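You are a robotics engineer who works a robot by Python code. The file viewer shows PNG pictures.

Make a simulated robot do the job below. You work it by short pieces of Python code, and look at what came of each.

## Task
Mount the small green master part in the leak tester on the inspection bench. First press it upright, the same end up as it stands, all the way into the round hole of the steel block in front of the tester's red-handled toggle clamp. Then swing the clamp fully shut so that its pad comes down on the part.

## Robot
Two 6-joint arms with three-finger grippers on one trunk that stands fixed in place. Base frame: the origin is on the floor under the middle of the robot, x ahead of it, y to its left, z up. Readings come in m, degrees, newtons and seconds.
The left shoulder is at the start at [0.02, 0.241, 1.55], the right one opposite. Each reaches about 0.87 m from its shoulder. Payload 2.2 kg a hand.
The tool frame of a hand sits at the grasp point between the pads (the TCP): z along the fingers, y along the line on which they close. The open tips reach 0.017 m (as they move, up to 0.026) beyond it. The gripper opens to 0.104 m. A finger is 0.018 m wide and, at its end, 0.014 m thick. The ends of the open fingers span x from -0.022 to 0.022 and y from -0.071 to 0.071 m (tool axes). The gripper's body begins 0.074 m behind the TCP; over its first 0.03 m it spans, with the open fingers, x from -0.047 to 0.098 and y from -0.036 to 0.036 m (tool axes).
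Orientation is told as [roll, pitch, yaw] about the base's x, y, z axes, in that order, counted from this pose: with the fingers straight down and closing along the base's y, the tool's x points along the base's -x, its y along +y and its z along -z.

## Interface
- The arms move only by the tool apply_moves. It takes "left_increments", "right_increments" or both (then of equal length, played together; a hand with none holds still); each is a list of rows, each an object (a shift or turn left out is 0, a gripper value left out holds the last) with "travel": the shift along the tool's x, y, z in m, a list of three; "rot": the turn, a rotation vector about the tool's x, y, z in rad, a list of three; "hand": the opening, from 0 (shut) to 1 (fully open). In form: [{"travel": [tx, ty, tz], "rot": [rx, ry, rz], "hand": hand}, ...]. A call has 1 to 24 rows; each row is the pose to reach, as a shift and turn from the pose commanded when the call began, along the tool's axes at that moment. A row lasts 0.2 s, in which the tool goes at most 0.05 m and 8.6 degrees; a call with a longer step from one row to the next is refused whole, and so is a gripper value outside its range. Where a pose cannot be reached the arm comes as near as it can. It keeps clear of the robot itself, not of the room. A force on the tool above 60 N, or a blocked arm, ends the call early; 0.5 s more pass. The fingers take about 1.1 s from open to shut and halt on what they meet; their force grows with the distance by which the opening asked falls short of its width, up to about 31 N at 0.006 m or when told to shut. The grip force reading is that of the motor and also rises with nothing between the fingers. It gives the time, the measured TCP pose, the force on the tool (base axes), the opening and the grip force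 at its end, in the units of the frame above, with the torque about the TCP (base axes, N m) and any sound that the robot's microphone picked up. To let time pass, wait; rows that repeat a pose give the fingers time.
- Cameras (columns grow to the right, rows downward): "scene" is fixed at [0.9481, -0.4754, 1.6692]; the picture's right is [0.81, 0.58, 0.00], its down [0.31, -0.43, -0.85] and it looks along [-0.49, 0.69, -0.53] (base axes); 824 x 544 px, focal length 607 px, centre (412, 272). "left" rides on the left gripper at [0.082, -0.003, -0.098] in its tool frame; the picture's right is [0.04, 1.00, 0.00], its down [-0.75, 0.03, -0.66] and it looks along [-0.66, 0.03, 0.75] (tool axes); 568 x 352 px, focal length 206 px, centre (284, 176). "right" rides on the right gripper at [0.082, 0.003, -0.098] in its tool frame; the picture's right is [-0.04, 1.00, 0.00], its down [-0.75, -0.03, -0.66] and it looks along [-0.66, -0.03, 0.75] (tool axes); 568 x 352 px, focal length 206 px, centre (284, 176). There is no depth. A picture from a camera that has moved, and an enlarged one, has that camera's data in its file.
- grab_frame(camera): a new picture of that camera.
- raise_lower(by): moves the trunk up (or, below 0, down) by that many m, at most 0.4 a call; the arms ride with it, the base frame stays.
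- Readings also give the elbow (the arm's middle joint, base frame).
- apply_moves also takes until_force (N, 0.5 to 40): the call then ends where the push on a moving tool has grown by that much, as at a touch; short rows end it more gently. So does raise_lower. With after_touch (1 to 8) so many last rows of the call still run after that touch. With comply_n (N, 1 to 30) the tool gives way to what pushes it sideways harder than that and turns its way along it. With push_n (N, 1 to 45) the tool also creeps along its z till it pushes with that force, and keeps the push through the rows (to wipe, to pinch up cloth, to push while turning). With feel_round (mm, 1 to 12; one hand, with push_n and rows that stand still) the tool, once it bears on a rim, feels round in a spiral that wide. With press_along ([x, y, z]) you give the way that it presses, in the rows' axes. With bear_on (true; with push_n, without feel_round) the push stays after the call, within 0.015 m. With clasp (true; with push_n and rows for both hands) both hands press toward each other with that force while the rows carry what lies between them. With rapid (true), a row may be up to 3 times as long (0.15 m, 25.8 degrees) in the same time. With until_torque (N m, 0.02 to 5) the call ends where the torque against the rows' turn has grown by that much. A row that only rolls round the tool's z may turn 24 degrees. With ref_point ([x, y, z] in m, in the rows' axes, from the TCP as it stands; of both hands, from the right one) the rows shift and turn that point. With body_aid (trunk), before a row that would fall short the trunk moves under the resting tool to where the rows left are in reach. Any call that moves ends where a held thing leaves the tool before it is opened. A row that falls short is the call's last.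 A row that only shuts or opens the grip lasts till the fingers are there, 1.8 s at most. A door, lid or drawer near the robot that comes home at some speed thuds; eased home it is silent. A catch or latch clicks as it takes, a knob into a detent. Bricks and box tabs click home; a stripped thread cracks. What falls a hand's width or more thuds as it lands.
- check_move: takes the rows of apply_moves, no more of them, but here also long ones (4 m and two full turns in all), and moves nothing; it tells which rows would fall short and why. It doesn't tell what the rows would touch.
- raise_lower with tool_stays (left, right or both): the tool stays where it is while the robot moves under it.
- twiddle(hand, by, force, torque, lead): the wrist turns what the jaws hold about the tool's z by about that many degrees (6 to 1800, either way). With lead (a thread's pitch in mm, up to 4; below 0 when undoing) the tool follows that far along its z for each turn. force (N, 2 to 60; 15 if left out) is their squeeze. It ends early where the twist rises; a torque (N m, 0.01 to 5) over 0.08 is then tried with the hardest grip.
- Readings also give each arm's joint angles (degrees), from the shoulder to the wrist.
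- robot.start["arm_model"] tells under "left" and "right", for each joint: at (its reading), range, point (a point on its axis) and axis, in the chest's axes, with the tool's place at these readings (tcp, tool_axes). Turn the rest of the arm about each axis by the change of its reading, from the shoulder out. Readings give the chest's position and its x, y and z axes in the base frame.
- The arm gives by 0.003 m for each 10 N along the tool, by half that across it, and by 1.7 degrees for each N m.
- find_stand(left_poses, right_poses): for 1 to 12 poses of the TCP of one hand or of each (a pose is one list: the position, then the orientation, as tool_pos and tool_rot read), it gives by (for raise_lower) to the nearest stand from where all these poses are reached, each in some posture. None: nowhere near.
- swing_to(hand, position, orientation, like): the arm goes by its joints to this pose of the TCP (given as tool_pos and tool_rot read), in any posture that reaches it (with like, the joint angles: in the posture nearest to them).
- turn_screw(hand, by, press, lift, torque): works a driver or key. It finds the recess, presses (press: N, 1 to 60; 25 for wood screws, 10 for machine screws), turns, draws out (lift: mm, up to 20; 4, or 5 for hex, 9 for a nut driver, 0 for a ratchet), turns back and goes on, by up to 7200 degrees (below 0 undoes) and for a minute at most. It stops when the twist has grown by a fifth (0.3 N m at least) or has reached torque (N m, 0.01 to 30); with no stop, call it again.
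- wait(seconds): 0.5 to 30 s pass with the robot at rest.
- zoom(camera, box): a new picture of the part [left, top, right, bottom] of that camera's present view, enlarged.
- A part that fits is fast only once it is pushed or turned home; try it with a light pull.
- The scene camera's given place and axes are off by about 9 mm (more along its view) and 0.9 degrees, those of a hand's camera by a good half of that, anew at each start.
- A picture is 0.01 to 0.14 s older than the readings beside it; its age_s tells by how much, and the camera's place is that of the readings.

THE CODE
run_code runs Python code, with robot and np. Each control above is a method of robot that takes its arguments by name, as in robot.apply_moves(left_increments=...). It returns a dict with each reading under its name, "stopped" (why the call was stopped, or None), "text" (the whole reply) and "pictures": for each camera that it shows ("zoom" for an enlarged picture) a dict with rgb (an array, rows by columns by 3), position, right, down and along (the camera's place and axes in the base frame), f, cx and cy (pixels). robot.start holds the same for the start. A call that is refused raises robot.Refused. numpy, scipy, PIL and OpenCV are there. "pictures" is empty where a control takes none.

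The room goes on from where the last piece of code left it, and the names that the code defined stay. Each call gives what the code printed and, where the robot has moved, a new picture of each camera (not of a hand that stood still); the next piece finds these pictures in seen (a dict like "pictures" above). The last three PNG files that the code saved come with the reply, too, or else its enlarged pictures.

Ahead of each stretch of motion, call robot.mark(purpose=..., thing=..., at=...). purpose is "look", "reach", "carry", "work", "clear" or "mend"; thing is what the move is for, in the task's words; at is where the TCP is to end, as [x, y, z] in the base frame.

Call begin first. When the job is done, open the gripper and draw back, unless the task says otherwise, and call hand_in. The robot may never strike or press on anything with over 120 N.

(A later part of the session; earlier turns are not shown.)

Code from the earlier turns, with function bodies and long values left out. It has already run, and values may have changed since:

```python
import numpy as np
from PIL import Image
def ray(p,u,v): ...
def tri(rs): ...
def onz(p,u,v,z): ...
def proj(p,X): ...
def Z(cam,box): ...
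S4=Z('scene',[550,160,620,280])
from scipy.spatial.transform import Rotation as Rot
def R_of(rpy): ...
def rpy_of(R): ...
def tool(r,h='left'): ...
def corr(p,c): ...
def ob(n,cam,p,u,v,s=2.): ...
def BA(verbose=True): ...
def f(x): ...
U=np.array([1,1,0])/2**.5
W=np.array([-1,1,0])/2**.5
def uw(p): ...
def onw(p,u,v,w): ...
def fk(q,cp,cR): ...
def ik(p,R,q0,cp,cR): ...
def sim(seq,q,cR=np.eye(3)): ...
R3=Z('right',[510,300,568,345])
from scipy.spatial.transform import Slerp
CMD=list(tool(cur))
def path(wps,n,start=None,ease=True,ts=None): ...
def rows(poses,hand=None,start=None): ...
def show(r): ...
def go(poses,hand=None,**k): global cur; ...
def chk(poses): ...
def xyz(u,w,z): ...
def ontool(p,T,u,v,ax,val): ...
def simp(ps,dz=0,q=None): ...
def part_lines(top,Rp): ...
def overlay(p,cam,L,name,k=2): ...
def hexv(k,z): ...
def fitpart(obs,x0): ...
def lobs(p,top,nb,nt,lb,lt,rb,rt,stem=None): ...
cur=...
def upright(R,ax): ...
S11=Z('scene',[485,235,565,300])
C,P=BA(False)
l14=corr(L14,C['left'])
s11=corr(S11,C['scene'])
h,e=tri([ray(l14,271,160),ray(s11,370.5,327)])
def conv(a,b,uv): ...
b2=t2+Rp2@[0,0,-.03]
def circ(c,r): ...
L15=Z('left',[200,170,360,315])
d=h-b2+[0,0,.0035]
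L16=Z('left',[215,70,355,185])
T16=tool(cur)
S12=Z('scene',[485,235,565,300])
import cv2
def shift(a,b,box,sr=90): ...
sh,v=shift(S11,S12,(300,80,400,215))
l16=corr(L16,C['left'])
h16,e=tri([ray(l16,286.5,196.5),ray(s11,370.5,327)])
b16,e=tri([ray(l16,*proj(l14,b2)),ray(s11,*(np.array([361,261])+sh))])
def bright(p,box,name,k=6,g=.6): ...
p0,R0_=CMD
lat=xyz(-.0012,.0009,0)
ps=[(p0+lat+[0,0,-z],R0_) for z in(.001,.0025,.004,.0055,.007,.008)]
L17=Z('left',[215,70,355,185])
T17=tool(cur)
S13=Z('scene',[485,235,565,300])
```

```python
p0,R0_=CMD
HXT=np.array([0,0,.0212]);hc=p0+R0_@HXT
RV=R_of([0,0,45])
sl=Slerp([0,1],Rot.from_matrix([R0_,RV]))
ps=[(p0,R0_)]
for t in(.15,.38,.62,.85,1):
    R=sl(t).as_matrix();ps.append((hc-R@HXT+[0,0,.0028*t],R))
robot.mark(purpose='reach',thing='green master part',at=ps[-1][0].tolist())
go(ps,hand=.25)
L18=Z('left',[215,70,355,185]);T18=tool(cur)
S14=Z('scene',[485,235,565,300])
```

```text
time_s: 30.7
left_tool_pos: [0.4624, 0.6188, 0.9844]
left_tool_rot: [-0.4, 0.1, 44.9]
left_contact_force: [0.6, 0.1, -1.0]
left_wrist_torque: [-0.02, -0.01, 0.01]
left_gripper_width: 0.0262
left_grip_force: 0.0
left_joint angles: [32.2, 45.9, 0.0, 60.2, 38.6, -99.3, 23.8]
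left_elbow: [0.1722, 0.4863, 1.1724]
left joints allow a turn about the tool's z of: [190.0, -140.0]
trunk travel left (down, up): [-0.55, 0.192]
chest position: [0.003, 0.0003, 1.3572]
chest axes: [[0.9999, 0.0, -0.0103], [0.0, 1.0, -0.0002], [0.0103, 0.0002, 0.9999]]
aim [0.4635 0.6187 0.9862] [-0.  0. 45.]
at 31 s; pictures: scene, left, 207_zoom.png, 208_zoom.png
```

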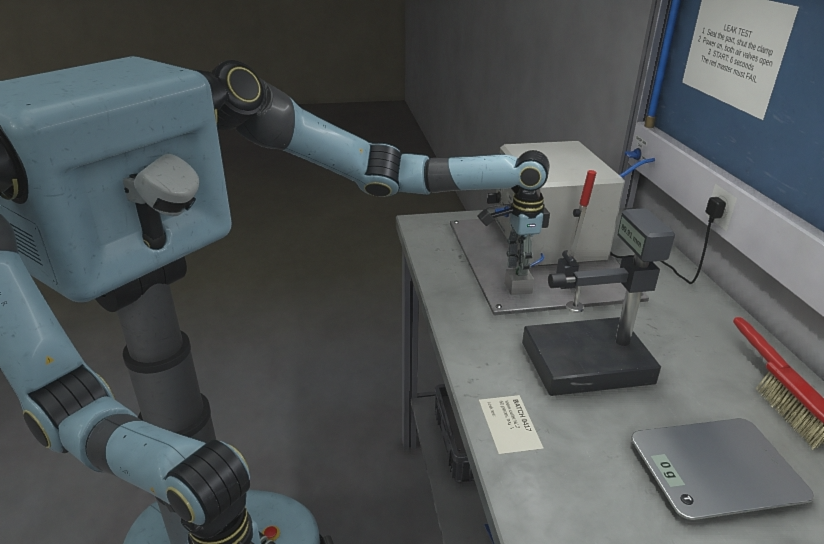

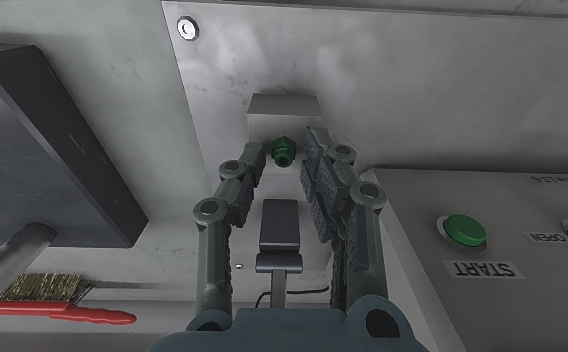

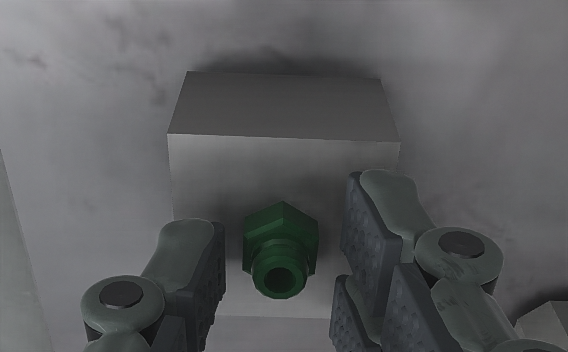

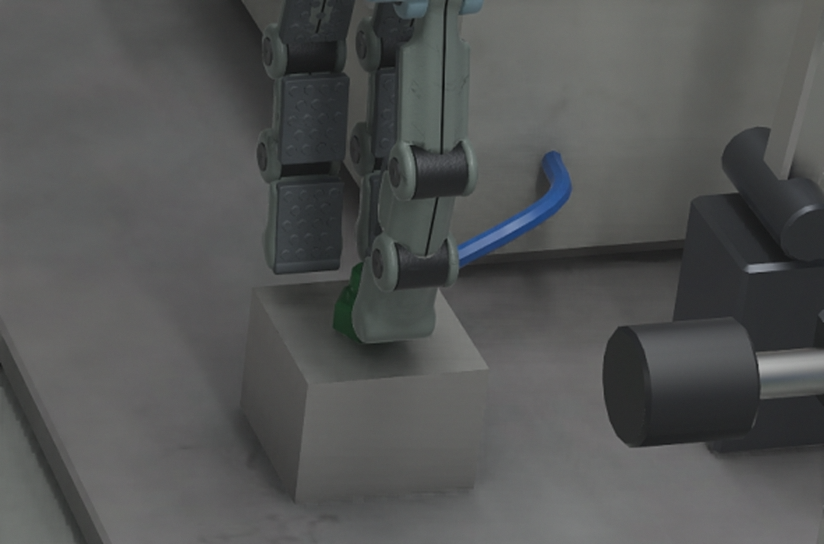

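```python
L19=Z('left',[245,122,325,172]);S15=Z('scene',[505,258,540,282])
bright(L19,(130,40,430,352),'a.png',3);bright(S15,(0,0,824,544),'b.png',1)
l18=corr(L18,C['left'])
c4=tri([ray(l18,166.5,133),ray(s11,308,384)])[0];c1=tri([ray(l18,401,143),ray(s11,253,288)])[0];print(uw(c4),uw(c1))
hh=(c4+c1)/2+.025*U
o,d=ray(l18,279.5,280);tp=o+d*((hh-o)@U)/(d@U);print('top',uw(tp),'above block',tp[2]-hh[2],'hole',uw(hh))
for a,b in(((346,174),(274,274)),((340,247),(339,271))): print('tip',uw(tri([ray(l18,*a),ray(s11,*b)])[0]))
print(uw(T18[0]))
```

```text
[0.7393 0.0844 0.9531] [0.7398 0.1349 0.9525]
top [0.7645 0.1095 0.9715] above block 0.0187446520495953 hole [0.7645 0.1097 0.9528]
tip [0.741  0.1222 0.9646]
tip [0.7593 0.1228 0.9636]
[0.7645 0.1106 0.9844]
at 31 s; pictures: a.png, b.png
```

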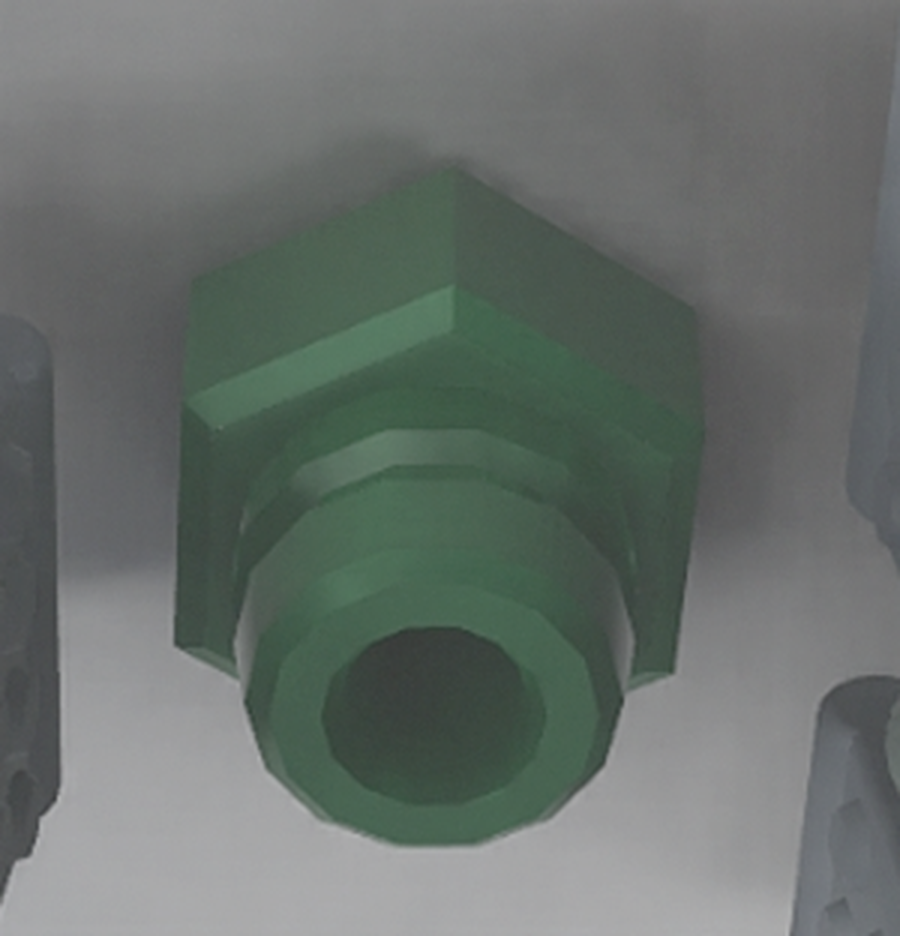

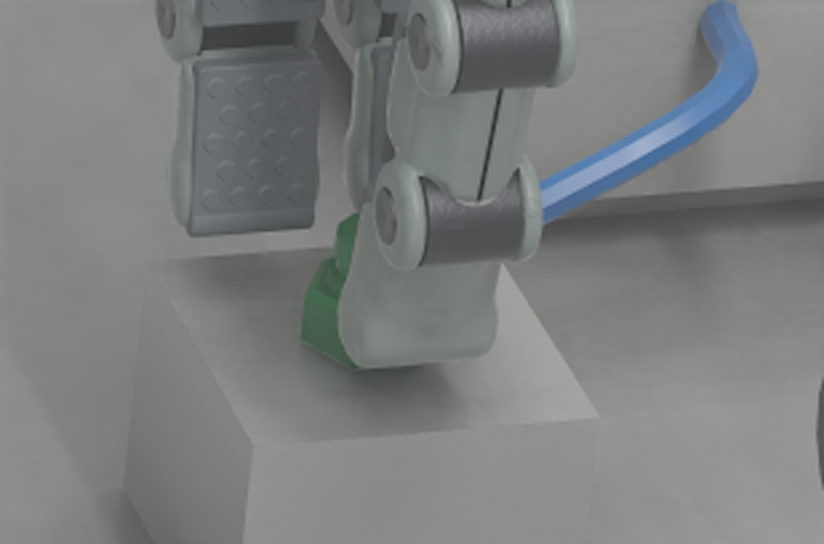

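```python
p0,R0_=CMD
t=p0+xyz(.0004,-.0011,-.0045)
robot.mark(purpose='reach',thing='green master part',at=t.tolist())
go([(p0+(t-p0)*.5,R0_),(t,R0_),(t,R0_)],hand=[None,None,.115])
L20=Z('left',[245,122,325,172]);T20=tool(cur);S16=Z('scene',[505,258,540,282])
```

```text
time_s: 32.5
left_tool_pos: [0.465, 0.6174, 0.9813]
left_tool_rot: [-0.3, 0.0, 44.9]
left_contact_force: [-1.0, 0.2, 1.4]
left_wrist_torque: [-0.01, 0.01, 0.0]
left_gripper_width: 0.0182
left_grip_force: 30.4
left_joint angles: [32.6, 45.4, 0.0, 59.4, 37.9, -98.7, 23.4]
left_elbow: [0.1768, 0.4837, 1.1693]
left joints allow a turn about the tool's z of: [190.0, -140.0]
trunk travel left (down, up): [-0.55, 0.192]
chest position: [0.0031, 0.0001, 1.3572]
chest axes: [[0.9999, 0.0001, -0.0104], [-0.0001, 1.0, -0.0001], [0.0104, 0.0001, 0.9999]]
aim [0.4635 0.6183 0.9799] [-0.4  0.1 44.9]
at 33 s; pictures: scene, left, 213_zoom.png, 214_zoom.png
```

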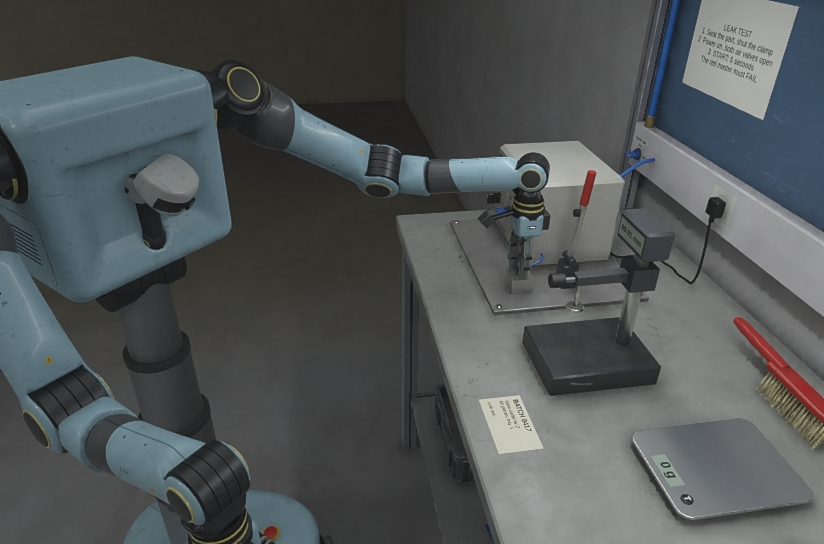

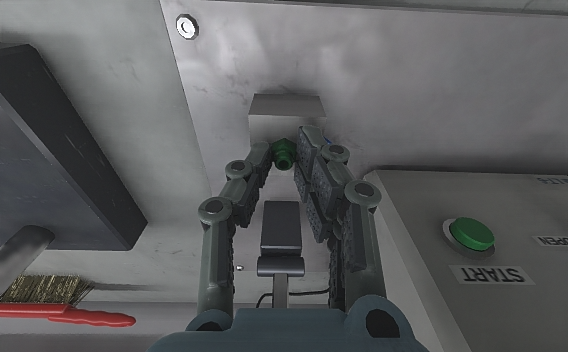

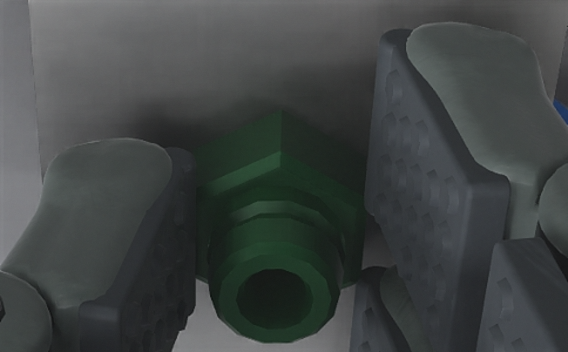

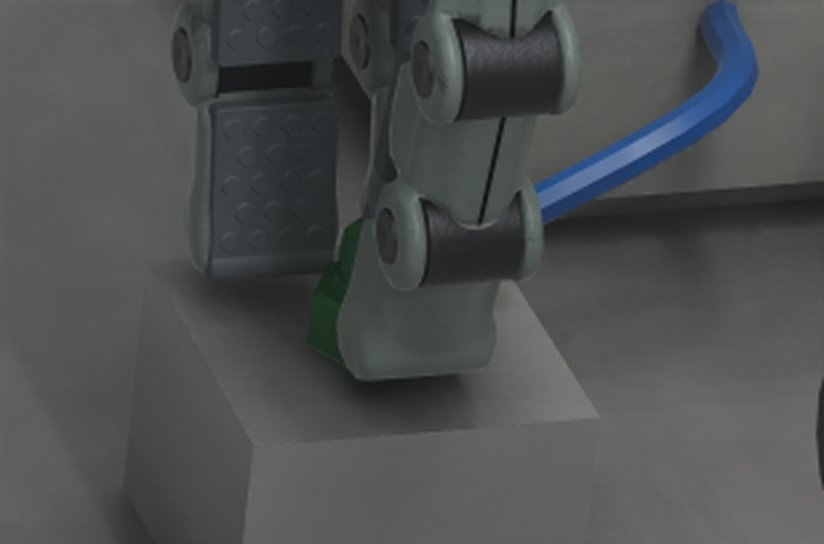

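```python
p0,R0_=CMD
robot.mark(purpose='work',thing='green master part',at=(p0-[0,0,.001]).tolist())
go([(p0,R0_)]*6,push_n=20)
L21=Z('left',[245,122,325,172]);T21=tool(cur);S17=Z('scene',[505,258,540,282]);print(uw(T21[0]-T20[0]))
```

```text
time_s: 33.9
left_tool_pos: [0.4648, 0.6173, 0.981]
left_tool_rot: [-0.5, -0.5, 44.9]
left_contact_force: [-1.3, 1.3, 20.4]
left_mean force: [-0.85, 1.12, 15.76]
left_wrist_torque: [-0.05, -0.02, -0.01]
left_gripper_width: 0.0182
left_grip_force: 30.8
left_joint angles: [32.4, 45.4, 0.0, 59.2, 37.9, -98.0, 23.3]
left_elbow: [0.1768, 0.4837, 1.1693]
left joints allow a turn about the tool's z of: [190.0, -150.0]
trunk travel left (down, up): [-0.55, 0.192]
chest position: [0.0019, -0.0011, 1.3584]
chest axes: [[1.0, 0.0001, -0.0092], [0.0, 1.0, 0.0013], [0.0092, -0.0013, 1.0]]
aim [0.465  0.6174 0.9813] [-0.3  0.  44.9]
[-0.0002  0.0001 -0.0003]
at 34 s; pictures: scene, 217_zoom.png, 218_zoom.png
```

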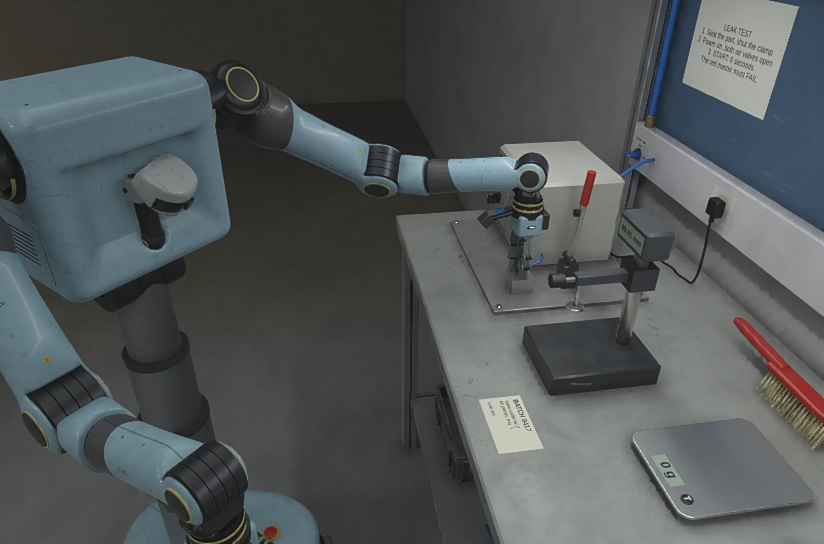

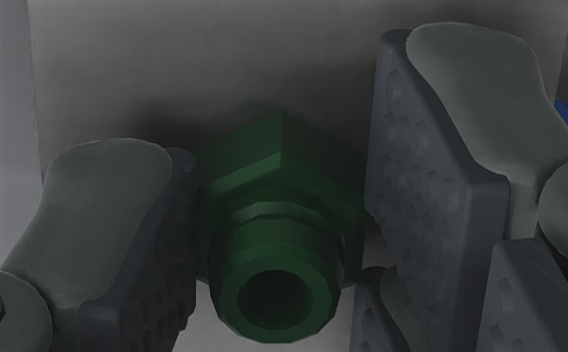

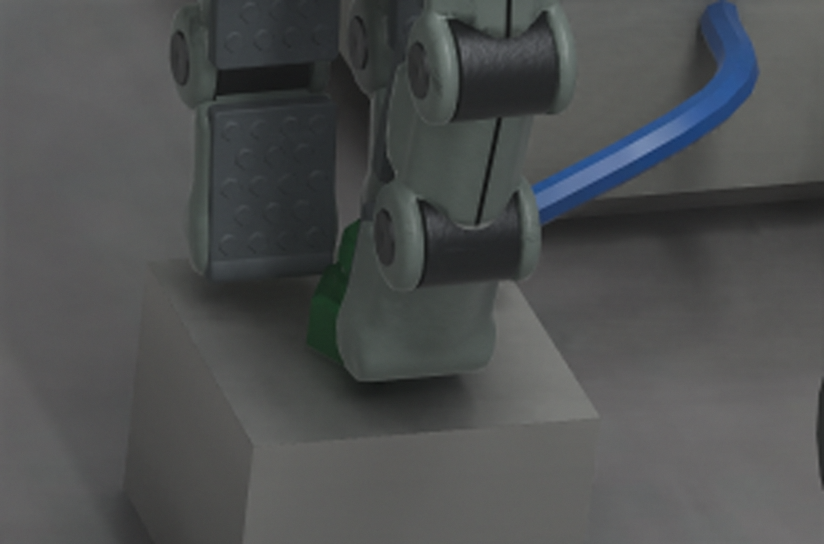

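```python
L22=Z('left',[215,70,355,185]);l22=corr(L22,C['left']);l21=corr(L21,C['left']);s17=corr(S17,C['scene'])
Image.fromarray(L22['rgb']).resize((1136,704),Image.LANCZOS).save('c.png')
bright(S17,(270,200,470,420),'a.png',4,.5);bright(L21,(170,70,390,260),'b.png',4,.5)
print(tri([ray(l21,281,110),ray(s17,307,343)]),uw(tri([ray(l21,281,110),ray(s17,307,343)])[0]))
print(uw(tri([ray(corr(L19,C['left']),130+452/3,40+163/3),ray(s17,302,339)])[0]))
print(proj(l22,c4)*2,proj(l22,c1)*2,proj(s17,c4),proj(s17,c1))
```

```text
(array([0.4568, 0.6102, 0.9538]), [0.000722581351736994, 0.0007225813517371881]) [0.7545 0.1084 0.9538]
[0.7542 0.1098 0.9536]
[336.9234 265.0461] [825.653  285.2761] [258.3623 444.2352] [153.2143 260.8746]
at 34 s; pictures: c.png, a.png, b.png
```

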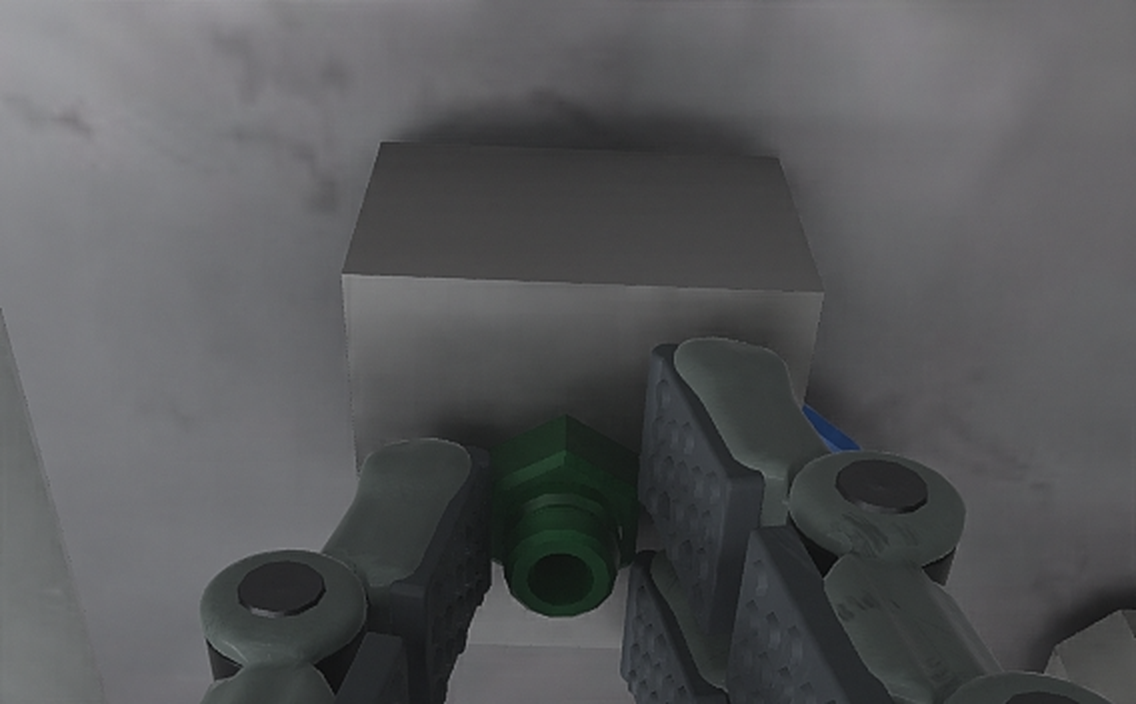

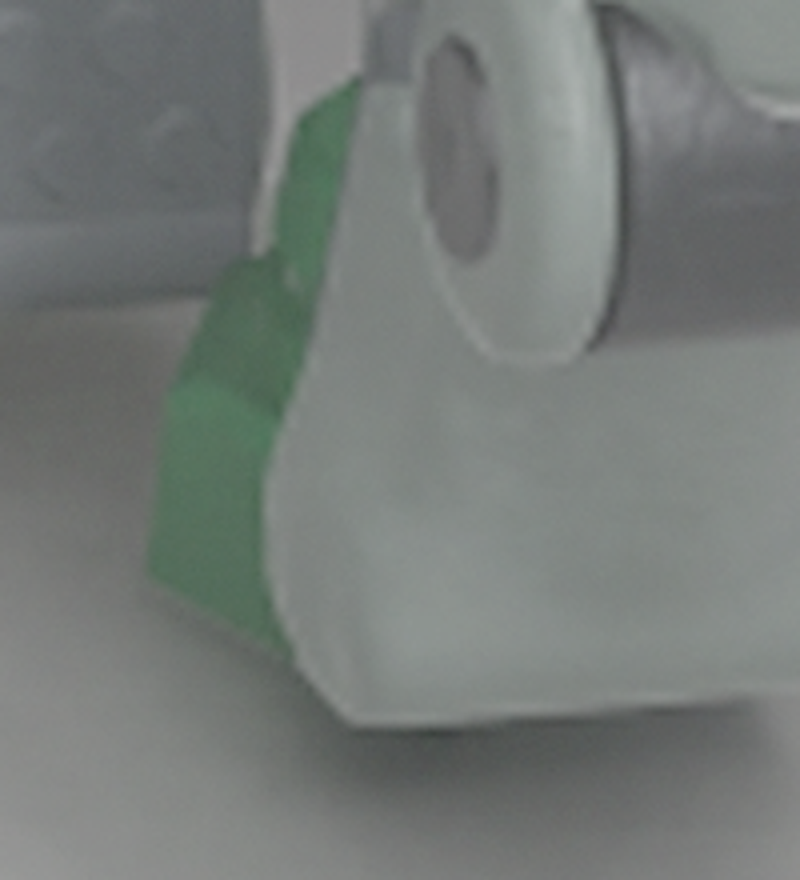

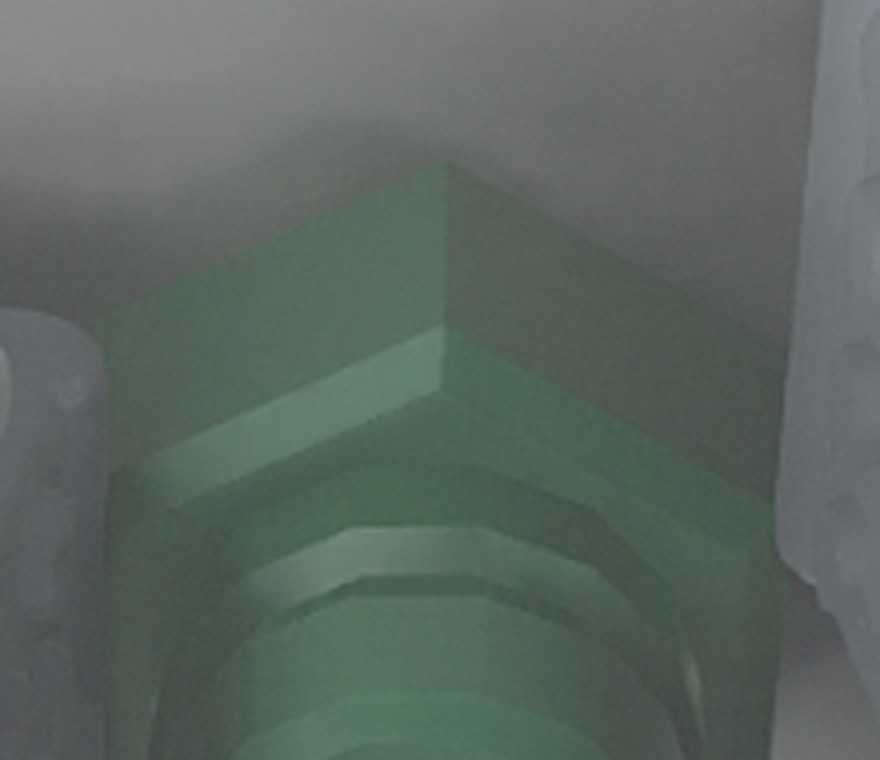

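```python
p0,R0_=CMD
robot.mark(purpose='work',thing='green master part',at=(p0+[0,0,.001]).tolist())
go([(p0+[0,0,z],R0_) for z in(.0025,.005,.0068,.0068,.0068)])
T23=tool(cur);S18=Z('scene',[505,258,540,282]);print(uw(T23[0]-T21[0]))
```

```text
time_s: 35.0
left_tool_pos: [0.465, 0.6174, 0.9811]
left_tool_rot: [-0.2, -0.1, 45.0]
left_contact_force: [-2.6, 0.1, 6.5]
left_mean force: [-2.2, 0.07, 6.3]
left_wrist_torque: [-0.02, 0.01, -0.01]
left_gripper_width: 0.0182
left_grip_force: 30.4
left_joint angles: [32.6, 45.4, 0.0, 59.2, 37.8, -98.5, 23.3]
left_elbow: [0.1756, 0.4818, 1.1687]
left joints allow a turn about the tool's z of: [190.0, -140.0]
trunk travel left (down, up): [-0.55, 0.192]
chest position: [0.0019, -0.0005, 1.3573]
chest axes: [[1.0, 0.0, -0.0099], [0.0, 1.0, 0.0004], [0.0099, -0.0004, 1.0]]
aim [0.4648 0.6173 0.9878] [-0.5 -0.5 44.9]
[ 0.0002 -0.0001  0.0001]
at 35 s; pictures: scene, 222_zoom.png
```

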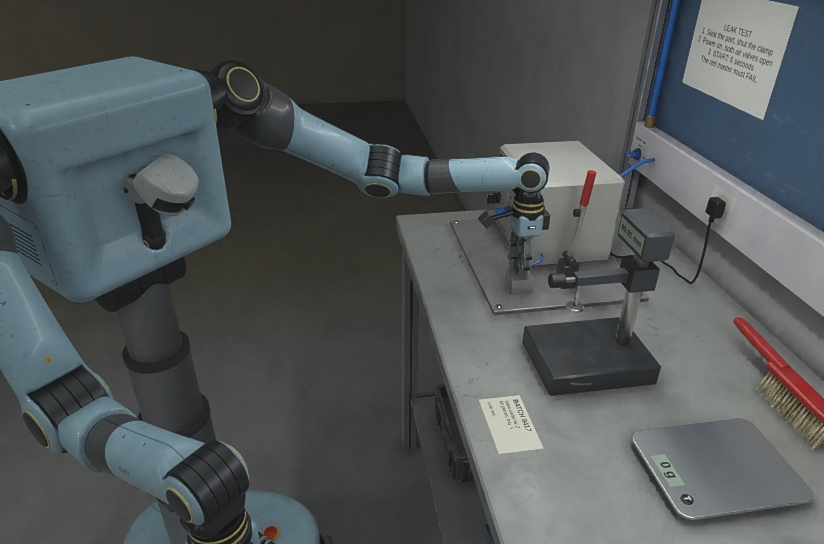

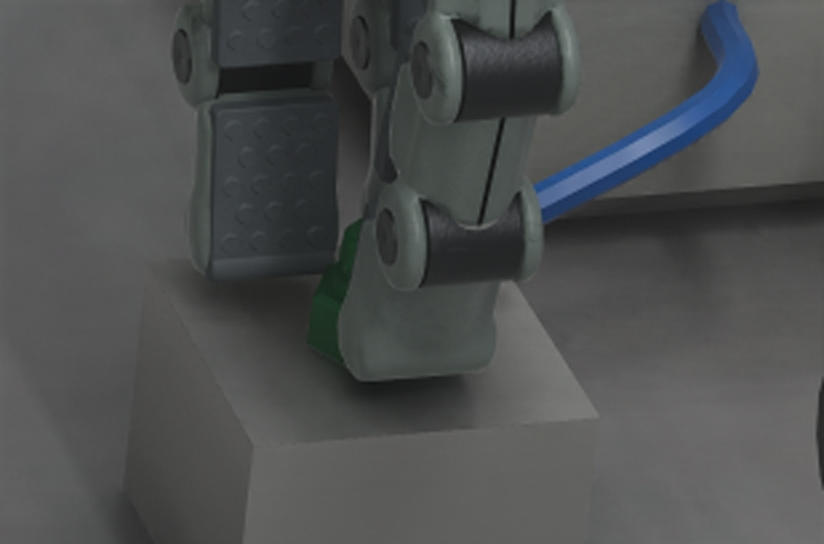

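```python
p0,R0_=CMD
go([(p0+[0,0,z],R0_) for z in(.0025,.0047,.0047,.0047)])
T24=tool(cur);S19=Z('scene',[505,258,540,282]);print(uw(T24[0]-T23[0]))
```

```text
time_s: 36.0
left_tool_pos: [0.4655, 0.6187, 0.9808]
left_tool_rot: [-0.2, 0.0, 45.0]
left_contact_force: [-0.3, -0.2, -0.5]
left_mean force: [-0.44, -0.05, -0.22]
left_wrist_torque: [0.0, -0.01, -0.01]
left_gripper_width: 0.0182
left_grip_force: 31.1
left_joint angles: [32.4, 45.5, 0.0, 59.8, 38.0, -98.8, 23.6]
left_elbow: [0.1759, 0.4862, 1.1678]
left joints allow a turn about the tool's z of: [190.0, -140.0]
trunk travel left (down, up): [-0.55, 0.192]
chest position: [0.0026, 0.0013, 1.3564]
chest axes: [[0.9999, -0.0001, -0.0105], [0.0001, 1.0, -0.0002], [0.0105, 0.0002, 0.9999]]
aim [0.465  0.6174 0.9858] [-0.2 -0.1 45. ]
[ 0.0013  0.0006 -0.0003]
at 36 s; pictures: scene, 225_zoom.png
```

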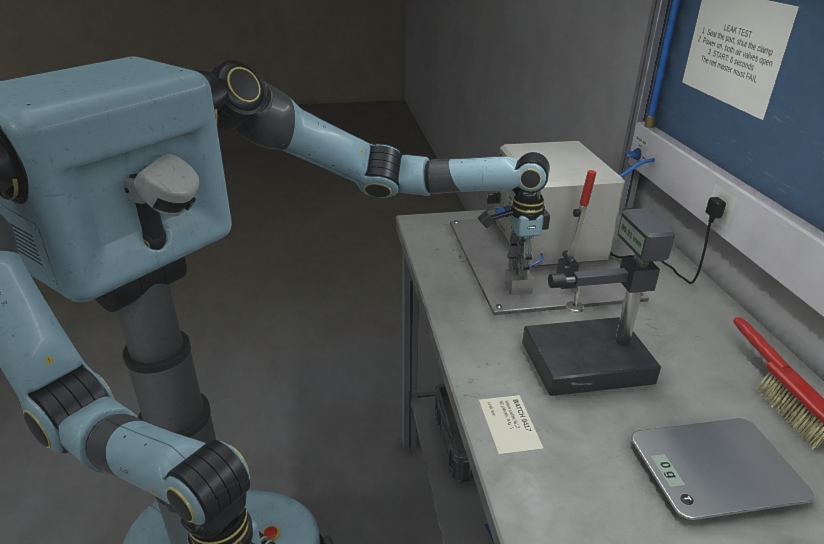

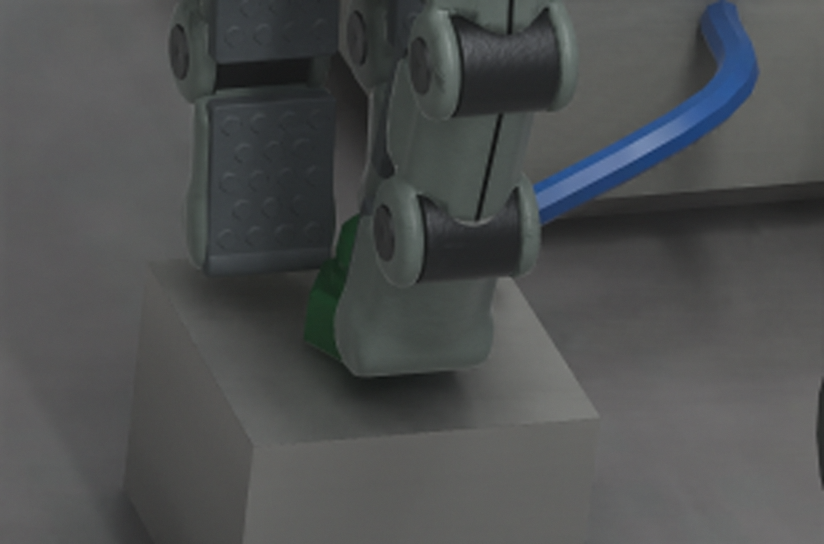

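```python
hr=onz(s11,370.5,327.3,.9525)
for n,uv in(('dropped',(302,339)),('pressed',(307,343)),('now',(304,340))):
    print(n,uw(onw(s17,*uv,hr@W)-hr))
print(shift(S17,S19,(370,180,540,290),20),shift(S17,S19,(295,255,335,350),20))
Rz=Rot.from_euler('z',45,degrees=True).as_matrix()
overlay(S15,'scene',part_lines(hr+[0,0,.018],Rz)[:2]+part_lines(hr+[0,0,.018],Rz)[3:],'a.png',4);Image.open('a.png').crop((1000,700,2000,1600)).save('a.png')
# stem length from the low right-camera picture taken earlier
r3=corr(R3,C['right']);pb=onz(r3,412,68,P['pa3'][2]);print(pb,P['ptop'])
R7=Rot.from_euler('z',7,degrees=True).as_matrix()
off=None
overlay(R3,'right',part_lines(P['ptop'],R7),'b.png')
```

```text
dropped [-0.0104 -0.      0.0008]
pressed [-0.0096 -0.      0.0001]
now [-0.0101 -0.      0.0006]
(array([-0.25, -4.  ]), 0.9899786710739136) (array([-2.5, -5. ]), 0.8743671178817749)
[0.7767 0.1261 0.9029] [0.7774 0.124  0.932 ]
at 36 s; pictures: a.png, b.png
```

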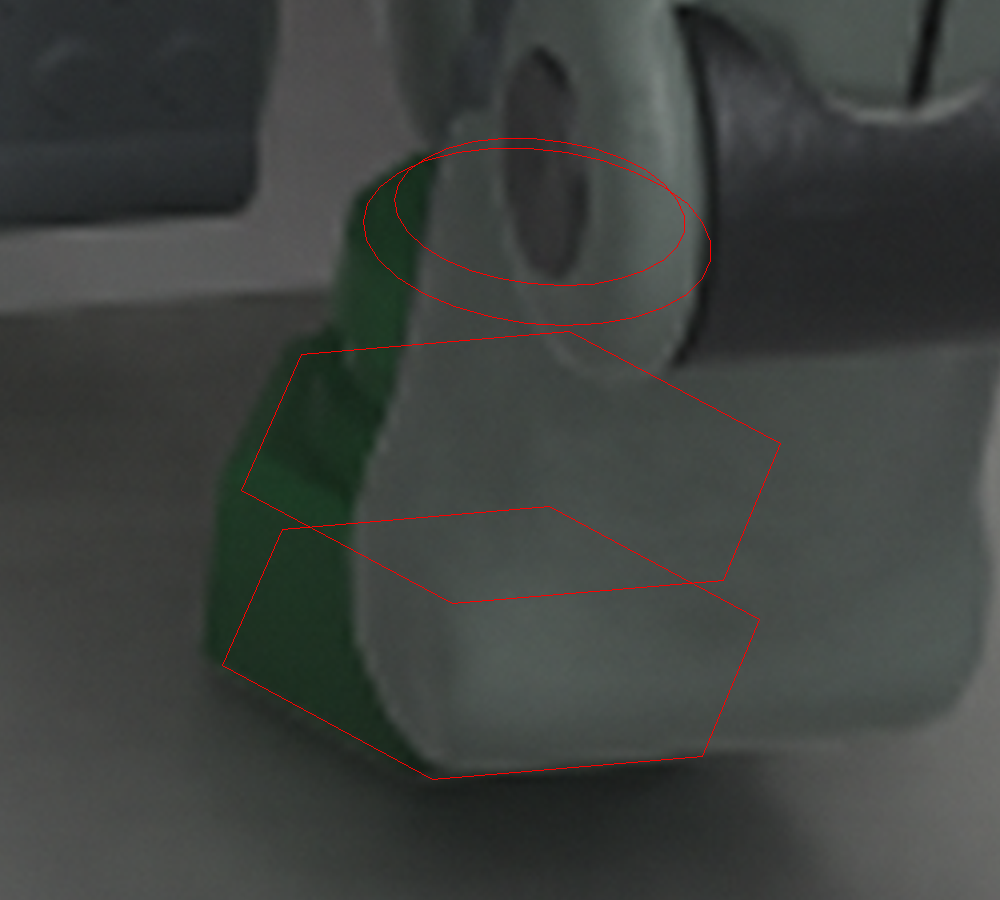

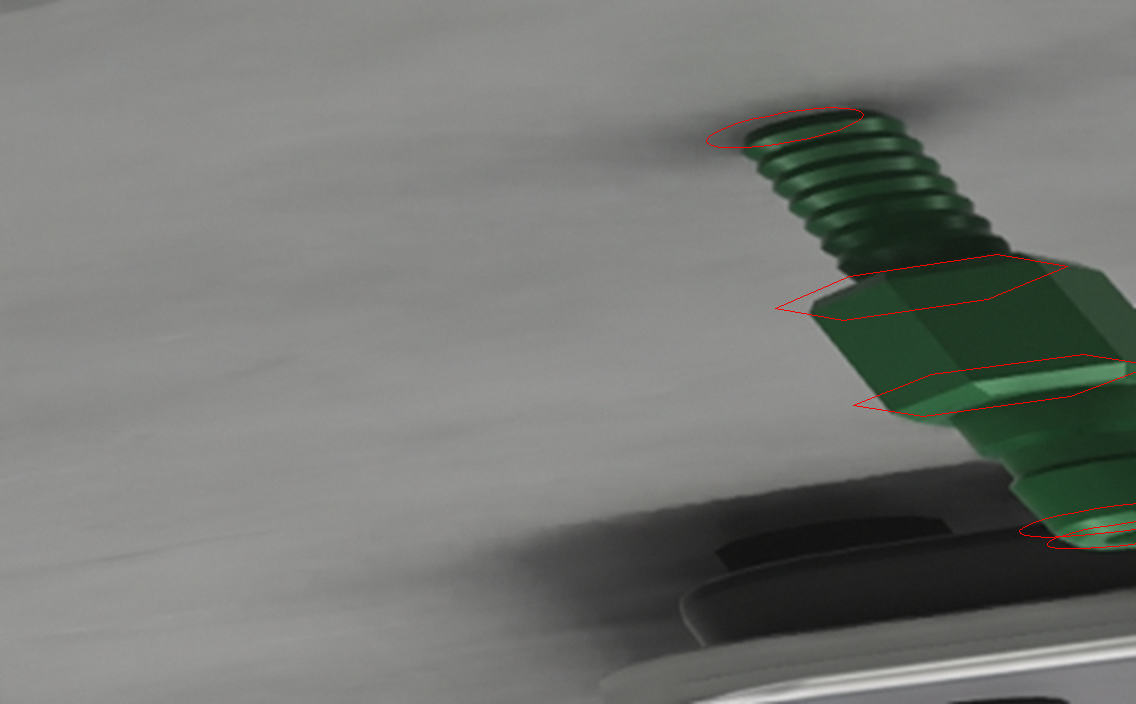

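```python
p0,R0_=CMD
go([(p0+[0,0,z],R0_) for z in(.002,.002,.002)])
T25=tool(cur);S20=Z('scene',[505,258,540,282]);print(uw(T25[0]-T23[0]))
print(shift(S17,S20,(370,180,540,290),30),shift(S17,S20,(295,255,335,350),30))
```

```text
time_s: 36.7
left_tool_pos: [0.4651, 0.6195, 0.9847]
left_tool_rot: [-0.2, 0.0, 45.0]
left_contact_force: [-0.8, 0.3, 0.1]
left_mean force: [0.05, -0.1, -0.47]
left_wrist_torque: [0.02, 0.02, -0.02]
left_gripper_width: 0.0182
left_grip_force: 30.8
left_joint angles: [32.6, 45.6, 0.0, 59.9, 38.0, -99.1, 23.7]
left_elbow: [0.1792, 0.4844, 1.171]
left joints allow a turn about the tool's z of: [190.0, -140.0]
trunk travel left (down, up): [-0.55, 0.192]
chest position: [0.0025, 0.0013, 1.3564]
chest axes: [[0.9999, 0.0, -0.0105], [0.0, 1.0, -0.0002], [0.0105, 0.0002, 0.9999]]
aim [0.4655 0.6187 0.9828] [-0.2  0.  45. ]
[0.0016 0.0014 0.0036]
(array([  4.5 , -20.75]), 0.9765544533729553) (array([  2.75, -21.25]), 0.6230124831199646)
at 37 s; pictures: scene, 228_zoom.png
```

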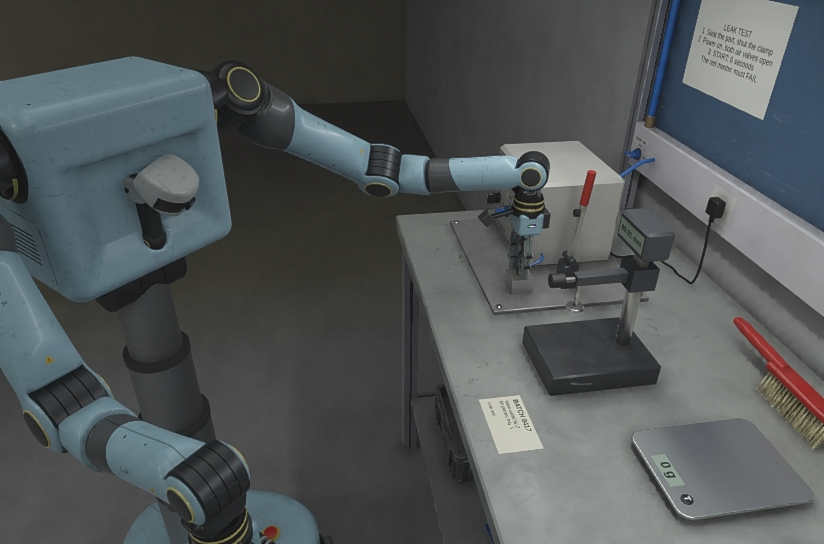

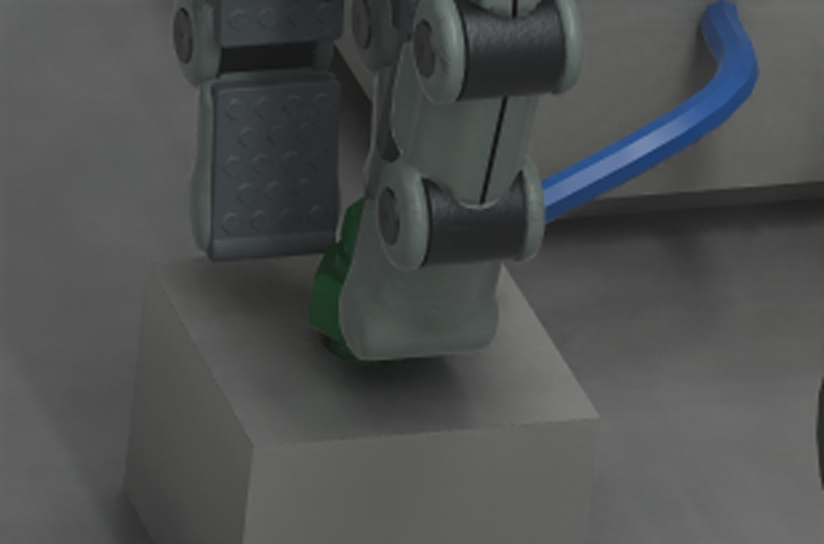

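```python
p0,R0_=CMD
robot.mark(purpose='work',thing='green master part',at=T21[0].tolist())
go(path([(p0+[0,0,.016],R0_)],3))
S21=Z('scene',[505,258,540,282]);L23=Z('left',[245,105,325,172])
```

```text
time_s: 37.7
left_tool_pos: [0.4637, 0.6187, 1.0]
left_tool_rot: [-0.2, 0.0, 45.0]
left_contact_force: [-0.4, 0.4, -0.2]
left_wrist_torque: [0.01, 0.0, -0.01]
left_gripper_width: 0.0182
left_grip_force: 30.7
left_joint angles: [32.8, 46.6, 0.0, 61.8, 39.0, -101.2, 24.5]
left_elbow: [0.1742, 0.4931, 1.1736]
left joints allow a turn about the tool's z of: [190.0, -140.0]
trunk travel left (down, up): [-0.55, 0.192]
chest position: [0.0024, 0.0013, 1.3564]
chest axes: [[0.9999, -0.0001, -0.0104], [0.0, 1.0, -0.0002], [0.0104, 0.0002, 0.9999]]
aim [0.4651 0.6195 1.0007] [-0.2  0.  45. ]
at 38 s; pictures: scene, left, 231_zoom.png, 232_zoom.png
```

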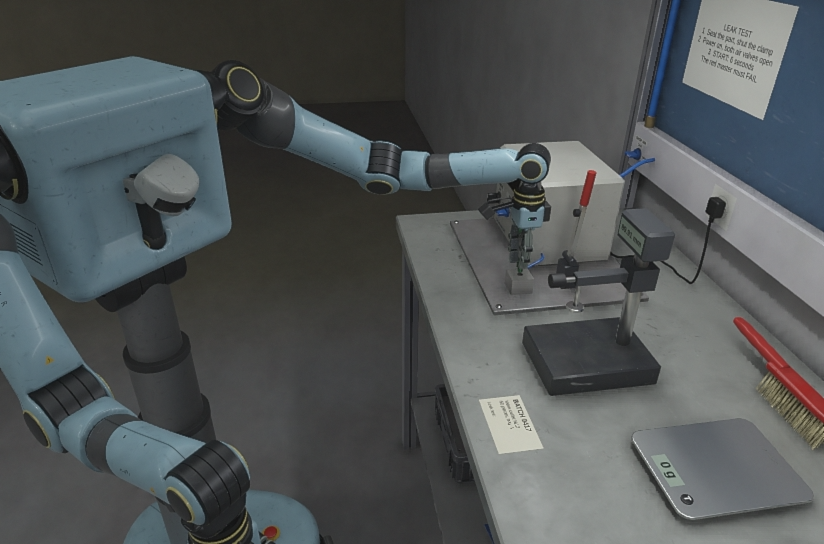

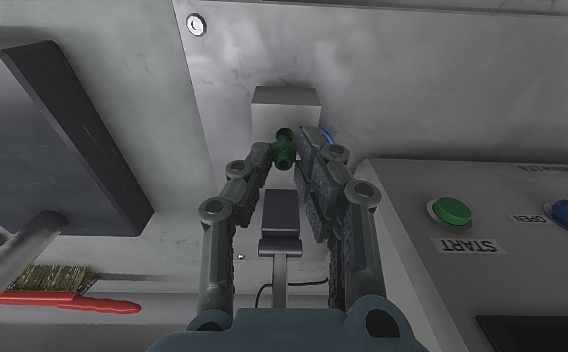

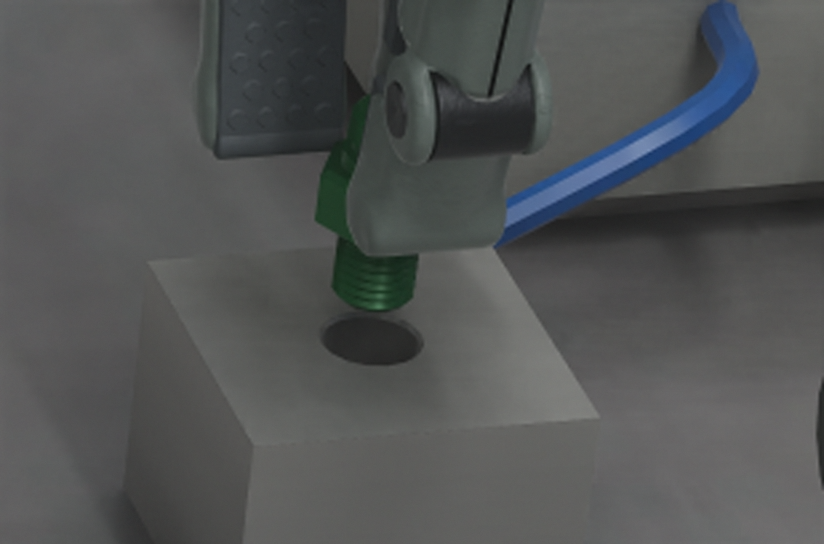

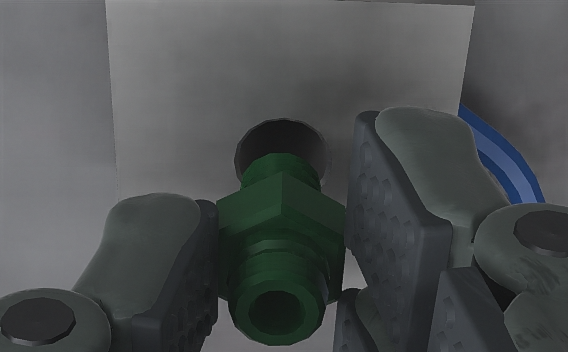

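```python
p0,R0_=CMD
go([(p0+.0003*U+[0,0,-z],R0_) for z in(.004,.007,.010,.013,.016,.0185,.0205)],until_force=4)
S22=Z('scene',[505,258,540,282]);print(shift(S17,S22,(370,180,540,290),60))
if cur['left_tool_pos'][2]<.990:
    p0,R0_=CMD
    go([(p0,R0_)]*8,push_n=32)
    S23=Z('scene',[505,258,540,282]);L24=Z('left',[245,122,325,172])
    print(shift(S17,S23,(370,180,540,290),30),shift(S17,S23,(295,255,335,350),30),shift(L21,L24,(215,100,345,330),15))
```

```text
time_s: 39.5
left_tool_pos: [0.4664, 0.6194, 0.9803]
left_tool_rot: [-0.2, -0.1, 45.0]
left_contact_force: [0.4, 0.4, 3.5]
left_wrist_torque: [-0.03, -0.03, 0.01]
left_gripper_width: 0.0182
left_grip_force: 30.9
left_joint angles: [32.6, 45.4, 0.0, 59.3, 37.8, -98.6, 23.3]
left_elbow: [0.1768, 0.4864, 1.1687]
left joints allow a turn about the tool's z of: [190.0, -140.0]
trunk travel left (down, up): [-0.55, 0.192]
chest position: [0.0024, 0.001, 1.3565]
chest axes: [[0.9999, 0.0001, -0.0104], [-0.0001, 1.0, 0.0001], [0.0104, -0.0001, 0.9999]]
aim [0.4639 0.6189 0.9795] [-0.2  0.  45. ]
(array([ 4.25, -1.  ]), 0.9878326654434204)
time_s: 41.3
left_tool_pos: [0.4661, 0.6192, 0.98]
left_tool_rot: [-0.4, -0.7, 44.8]
left_contact_force: [-1.7, 0.2, 31.5]
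left_mean force: [-1.68, 0.84, 25.51]
left_wrist_torque: [-0.1, 0.01, 0.02]
left_gripper_width: 0.0182
left_grip_force: 30.7
left_joint angles: [32.6, 45.3, 0.0, 58.8, 37.7, -97.6, 23.0]
left_elbow: [0.1759, 0.484, 1.1718]
left joints allow a turn about the tool's z of: [190.0, -150.0]
trunk travel left (down, up): [-0.55, 0.192]
chest position: [-0.0005, -0.0032, 1.3577]
chest axes: [[1.0, 0.0001, -0.0084], [0.0, 1.0, 0.0022], [0.0084, -0.0022, 1.0]]
aim [0.4664 0.6194 0.9803] [-0.2 -0.1 45. ]
(array([1.25, 0.25]), 0.990975558757782) (array([2.75, 0.25]), 0.93477863073349) (array([0., 1.]), 0.9927430152893066)
at 41 s; pictures: scene, left, 235_zoom.png, 237_zoom.png, 238_zoom.png
```

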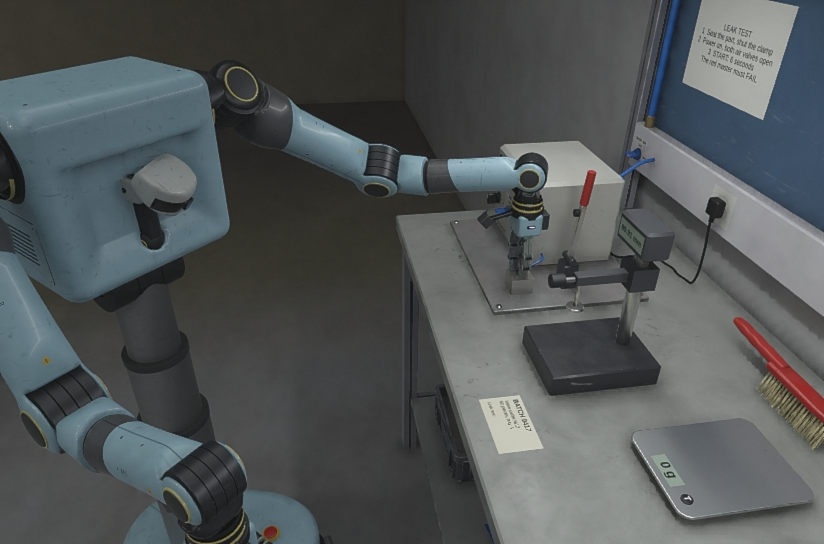

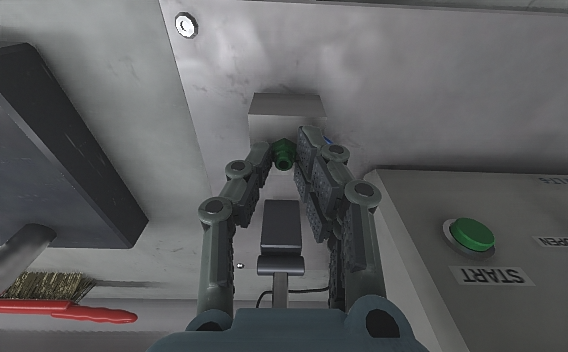

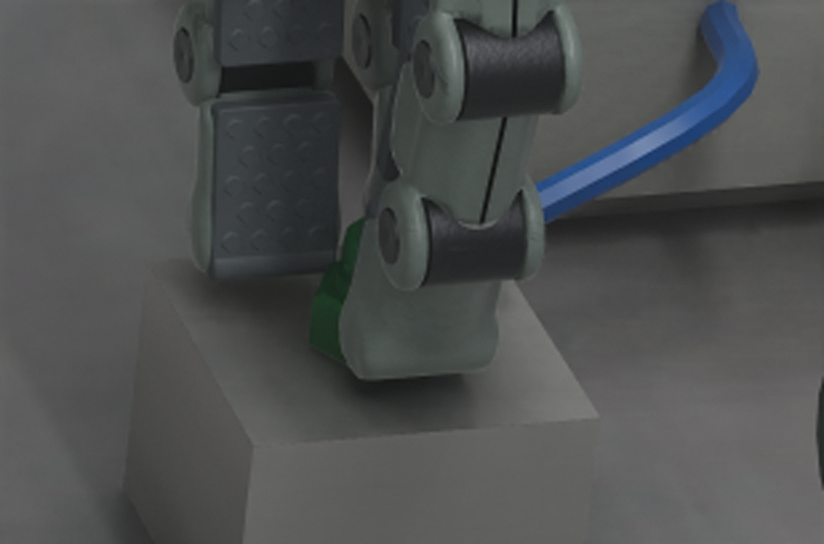

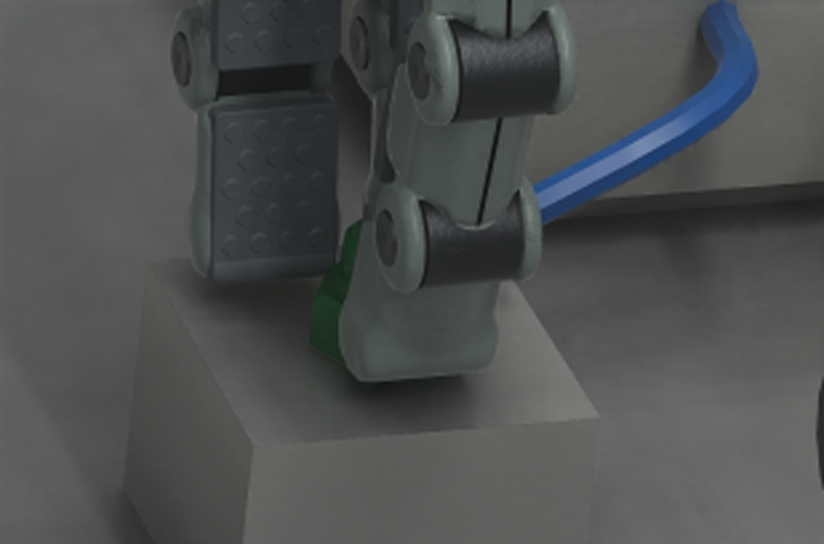

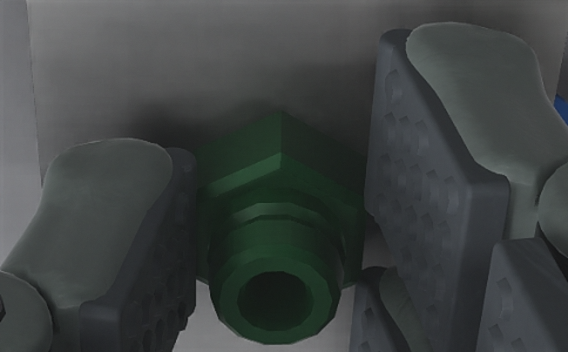

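```python
s4=corr(S4,C['scene']);wl=hr@W
for n,uv in dict(tip=(444,54),hbot=(407,201),pad=(369,240),piv=(341,444)).items(): print(n,uw(onw(s4,*uv,wl)))
l15=corr(L15,C['left'])
x,e=tri([ray(l15,233,96),ray(s4,357,464)]);print('pivot end',uw(x),e)
for uv in((278,120),(275,330)):
    o,d=ray(l15,*uv);print(uw(o+d*((.875-o@U)/(d@U))))
print('handle dia',np.linalg.norm(onw(s4,408,120,wl)-onw(s4,447,128,wl)))
print(uw(hr))
S24=Z('scene',[555,165,615,225]);S25=Z('scene',[540,215,600,275])
```

```text
tip [0.8957 0.1098 1.1882]
hbot [0.8895 0.1098 1.115 ]
pad [0.8735 0.1098 1.0959]
piv [0.8759 0.1098 0.9841]
pivot end [0.8748 0.0875 0.9854] [0.0002807486986554148, 0.00028074869865514626]
[0.875  0.1095 0.9964]
[0.875  0.1106 1.0809]
handle dia 0.020709245589745986
[0.764  0.1098 0.9525]
at 41 s; pictures: 240_zoom.png, 241_zoom.png
```

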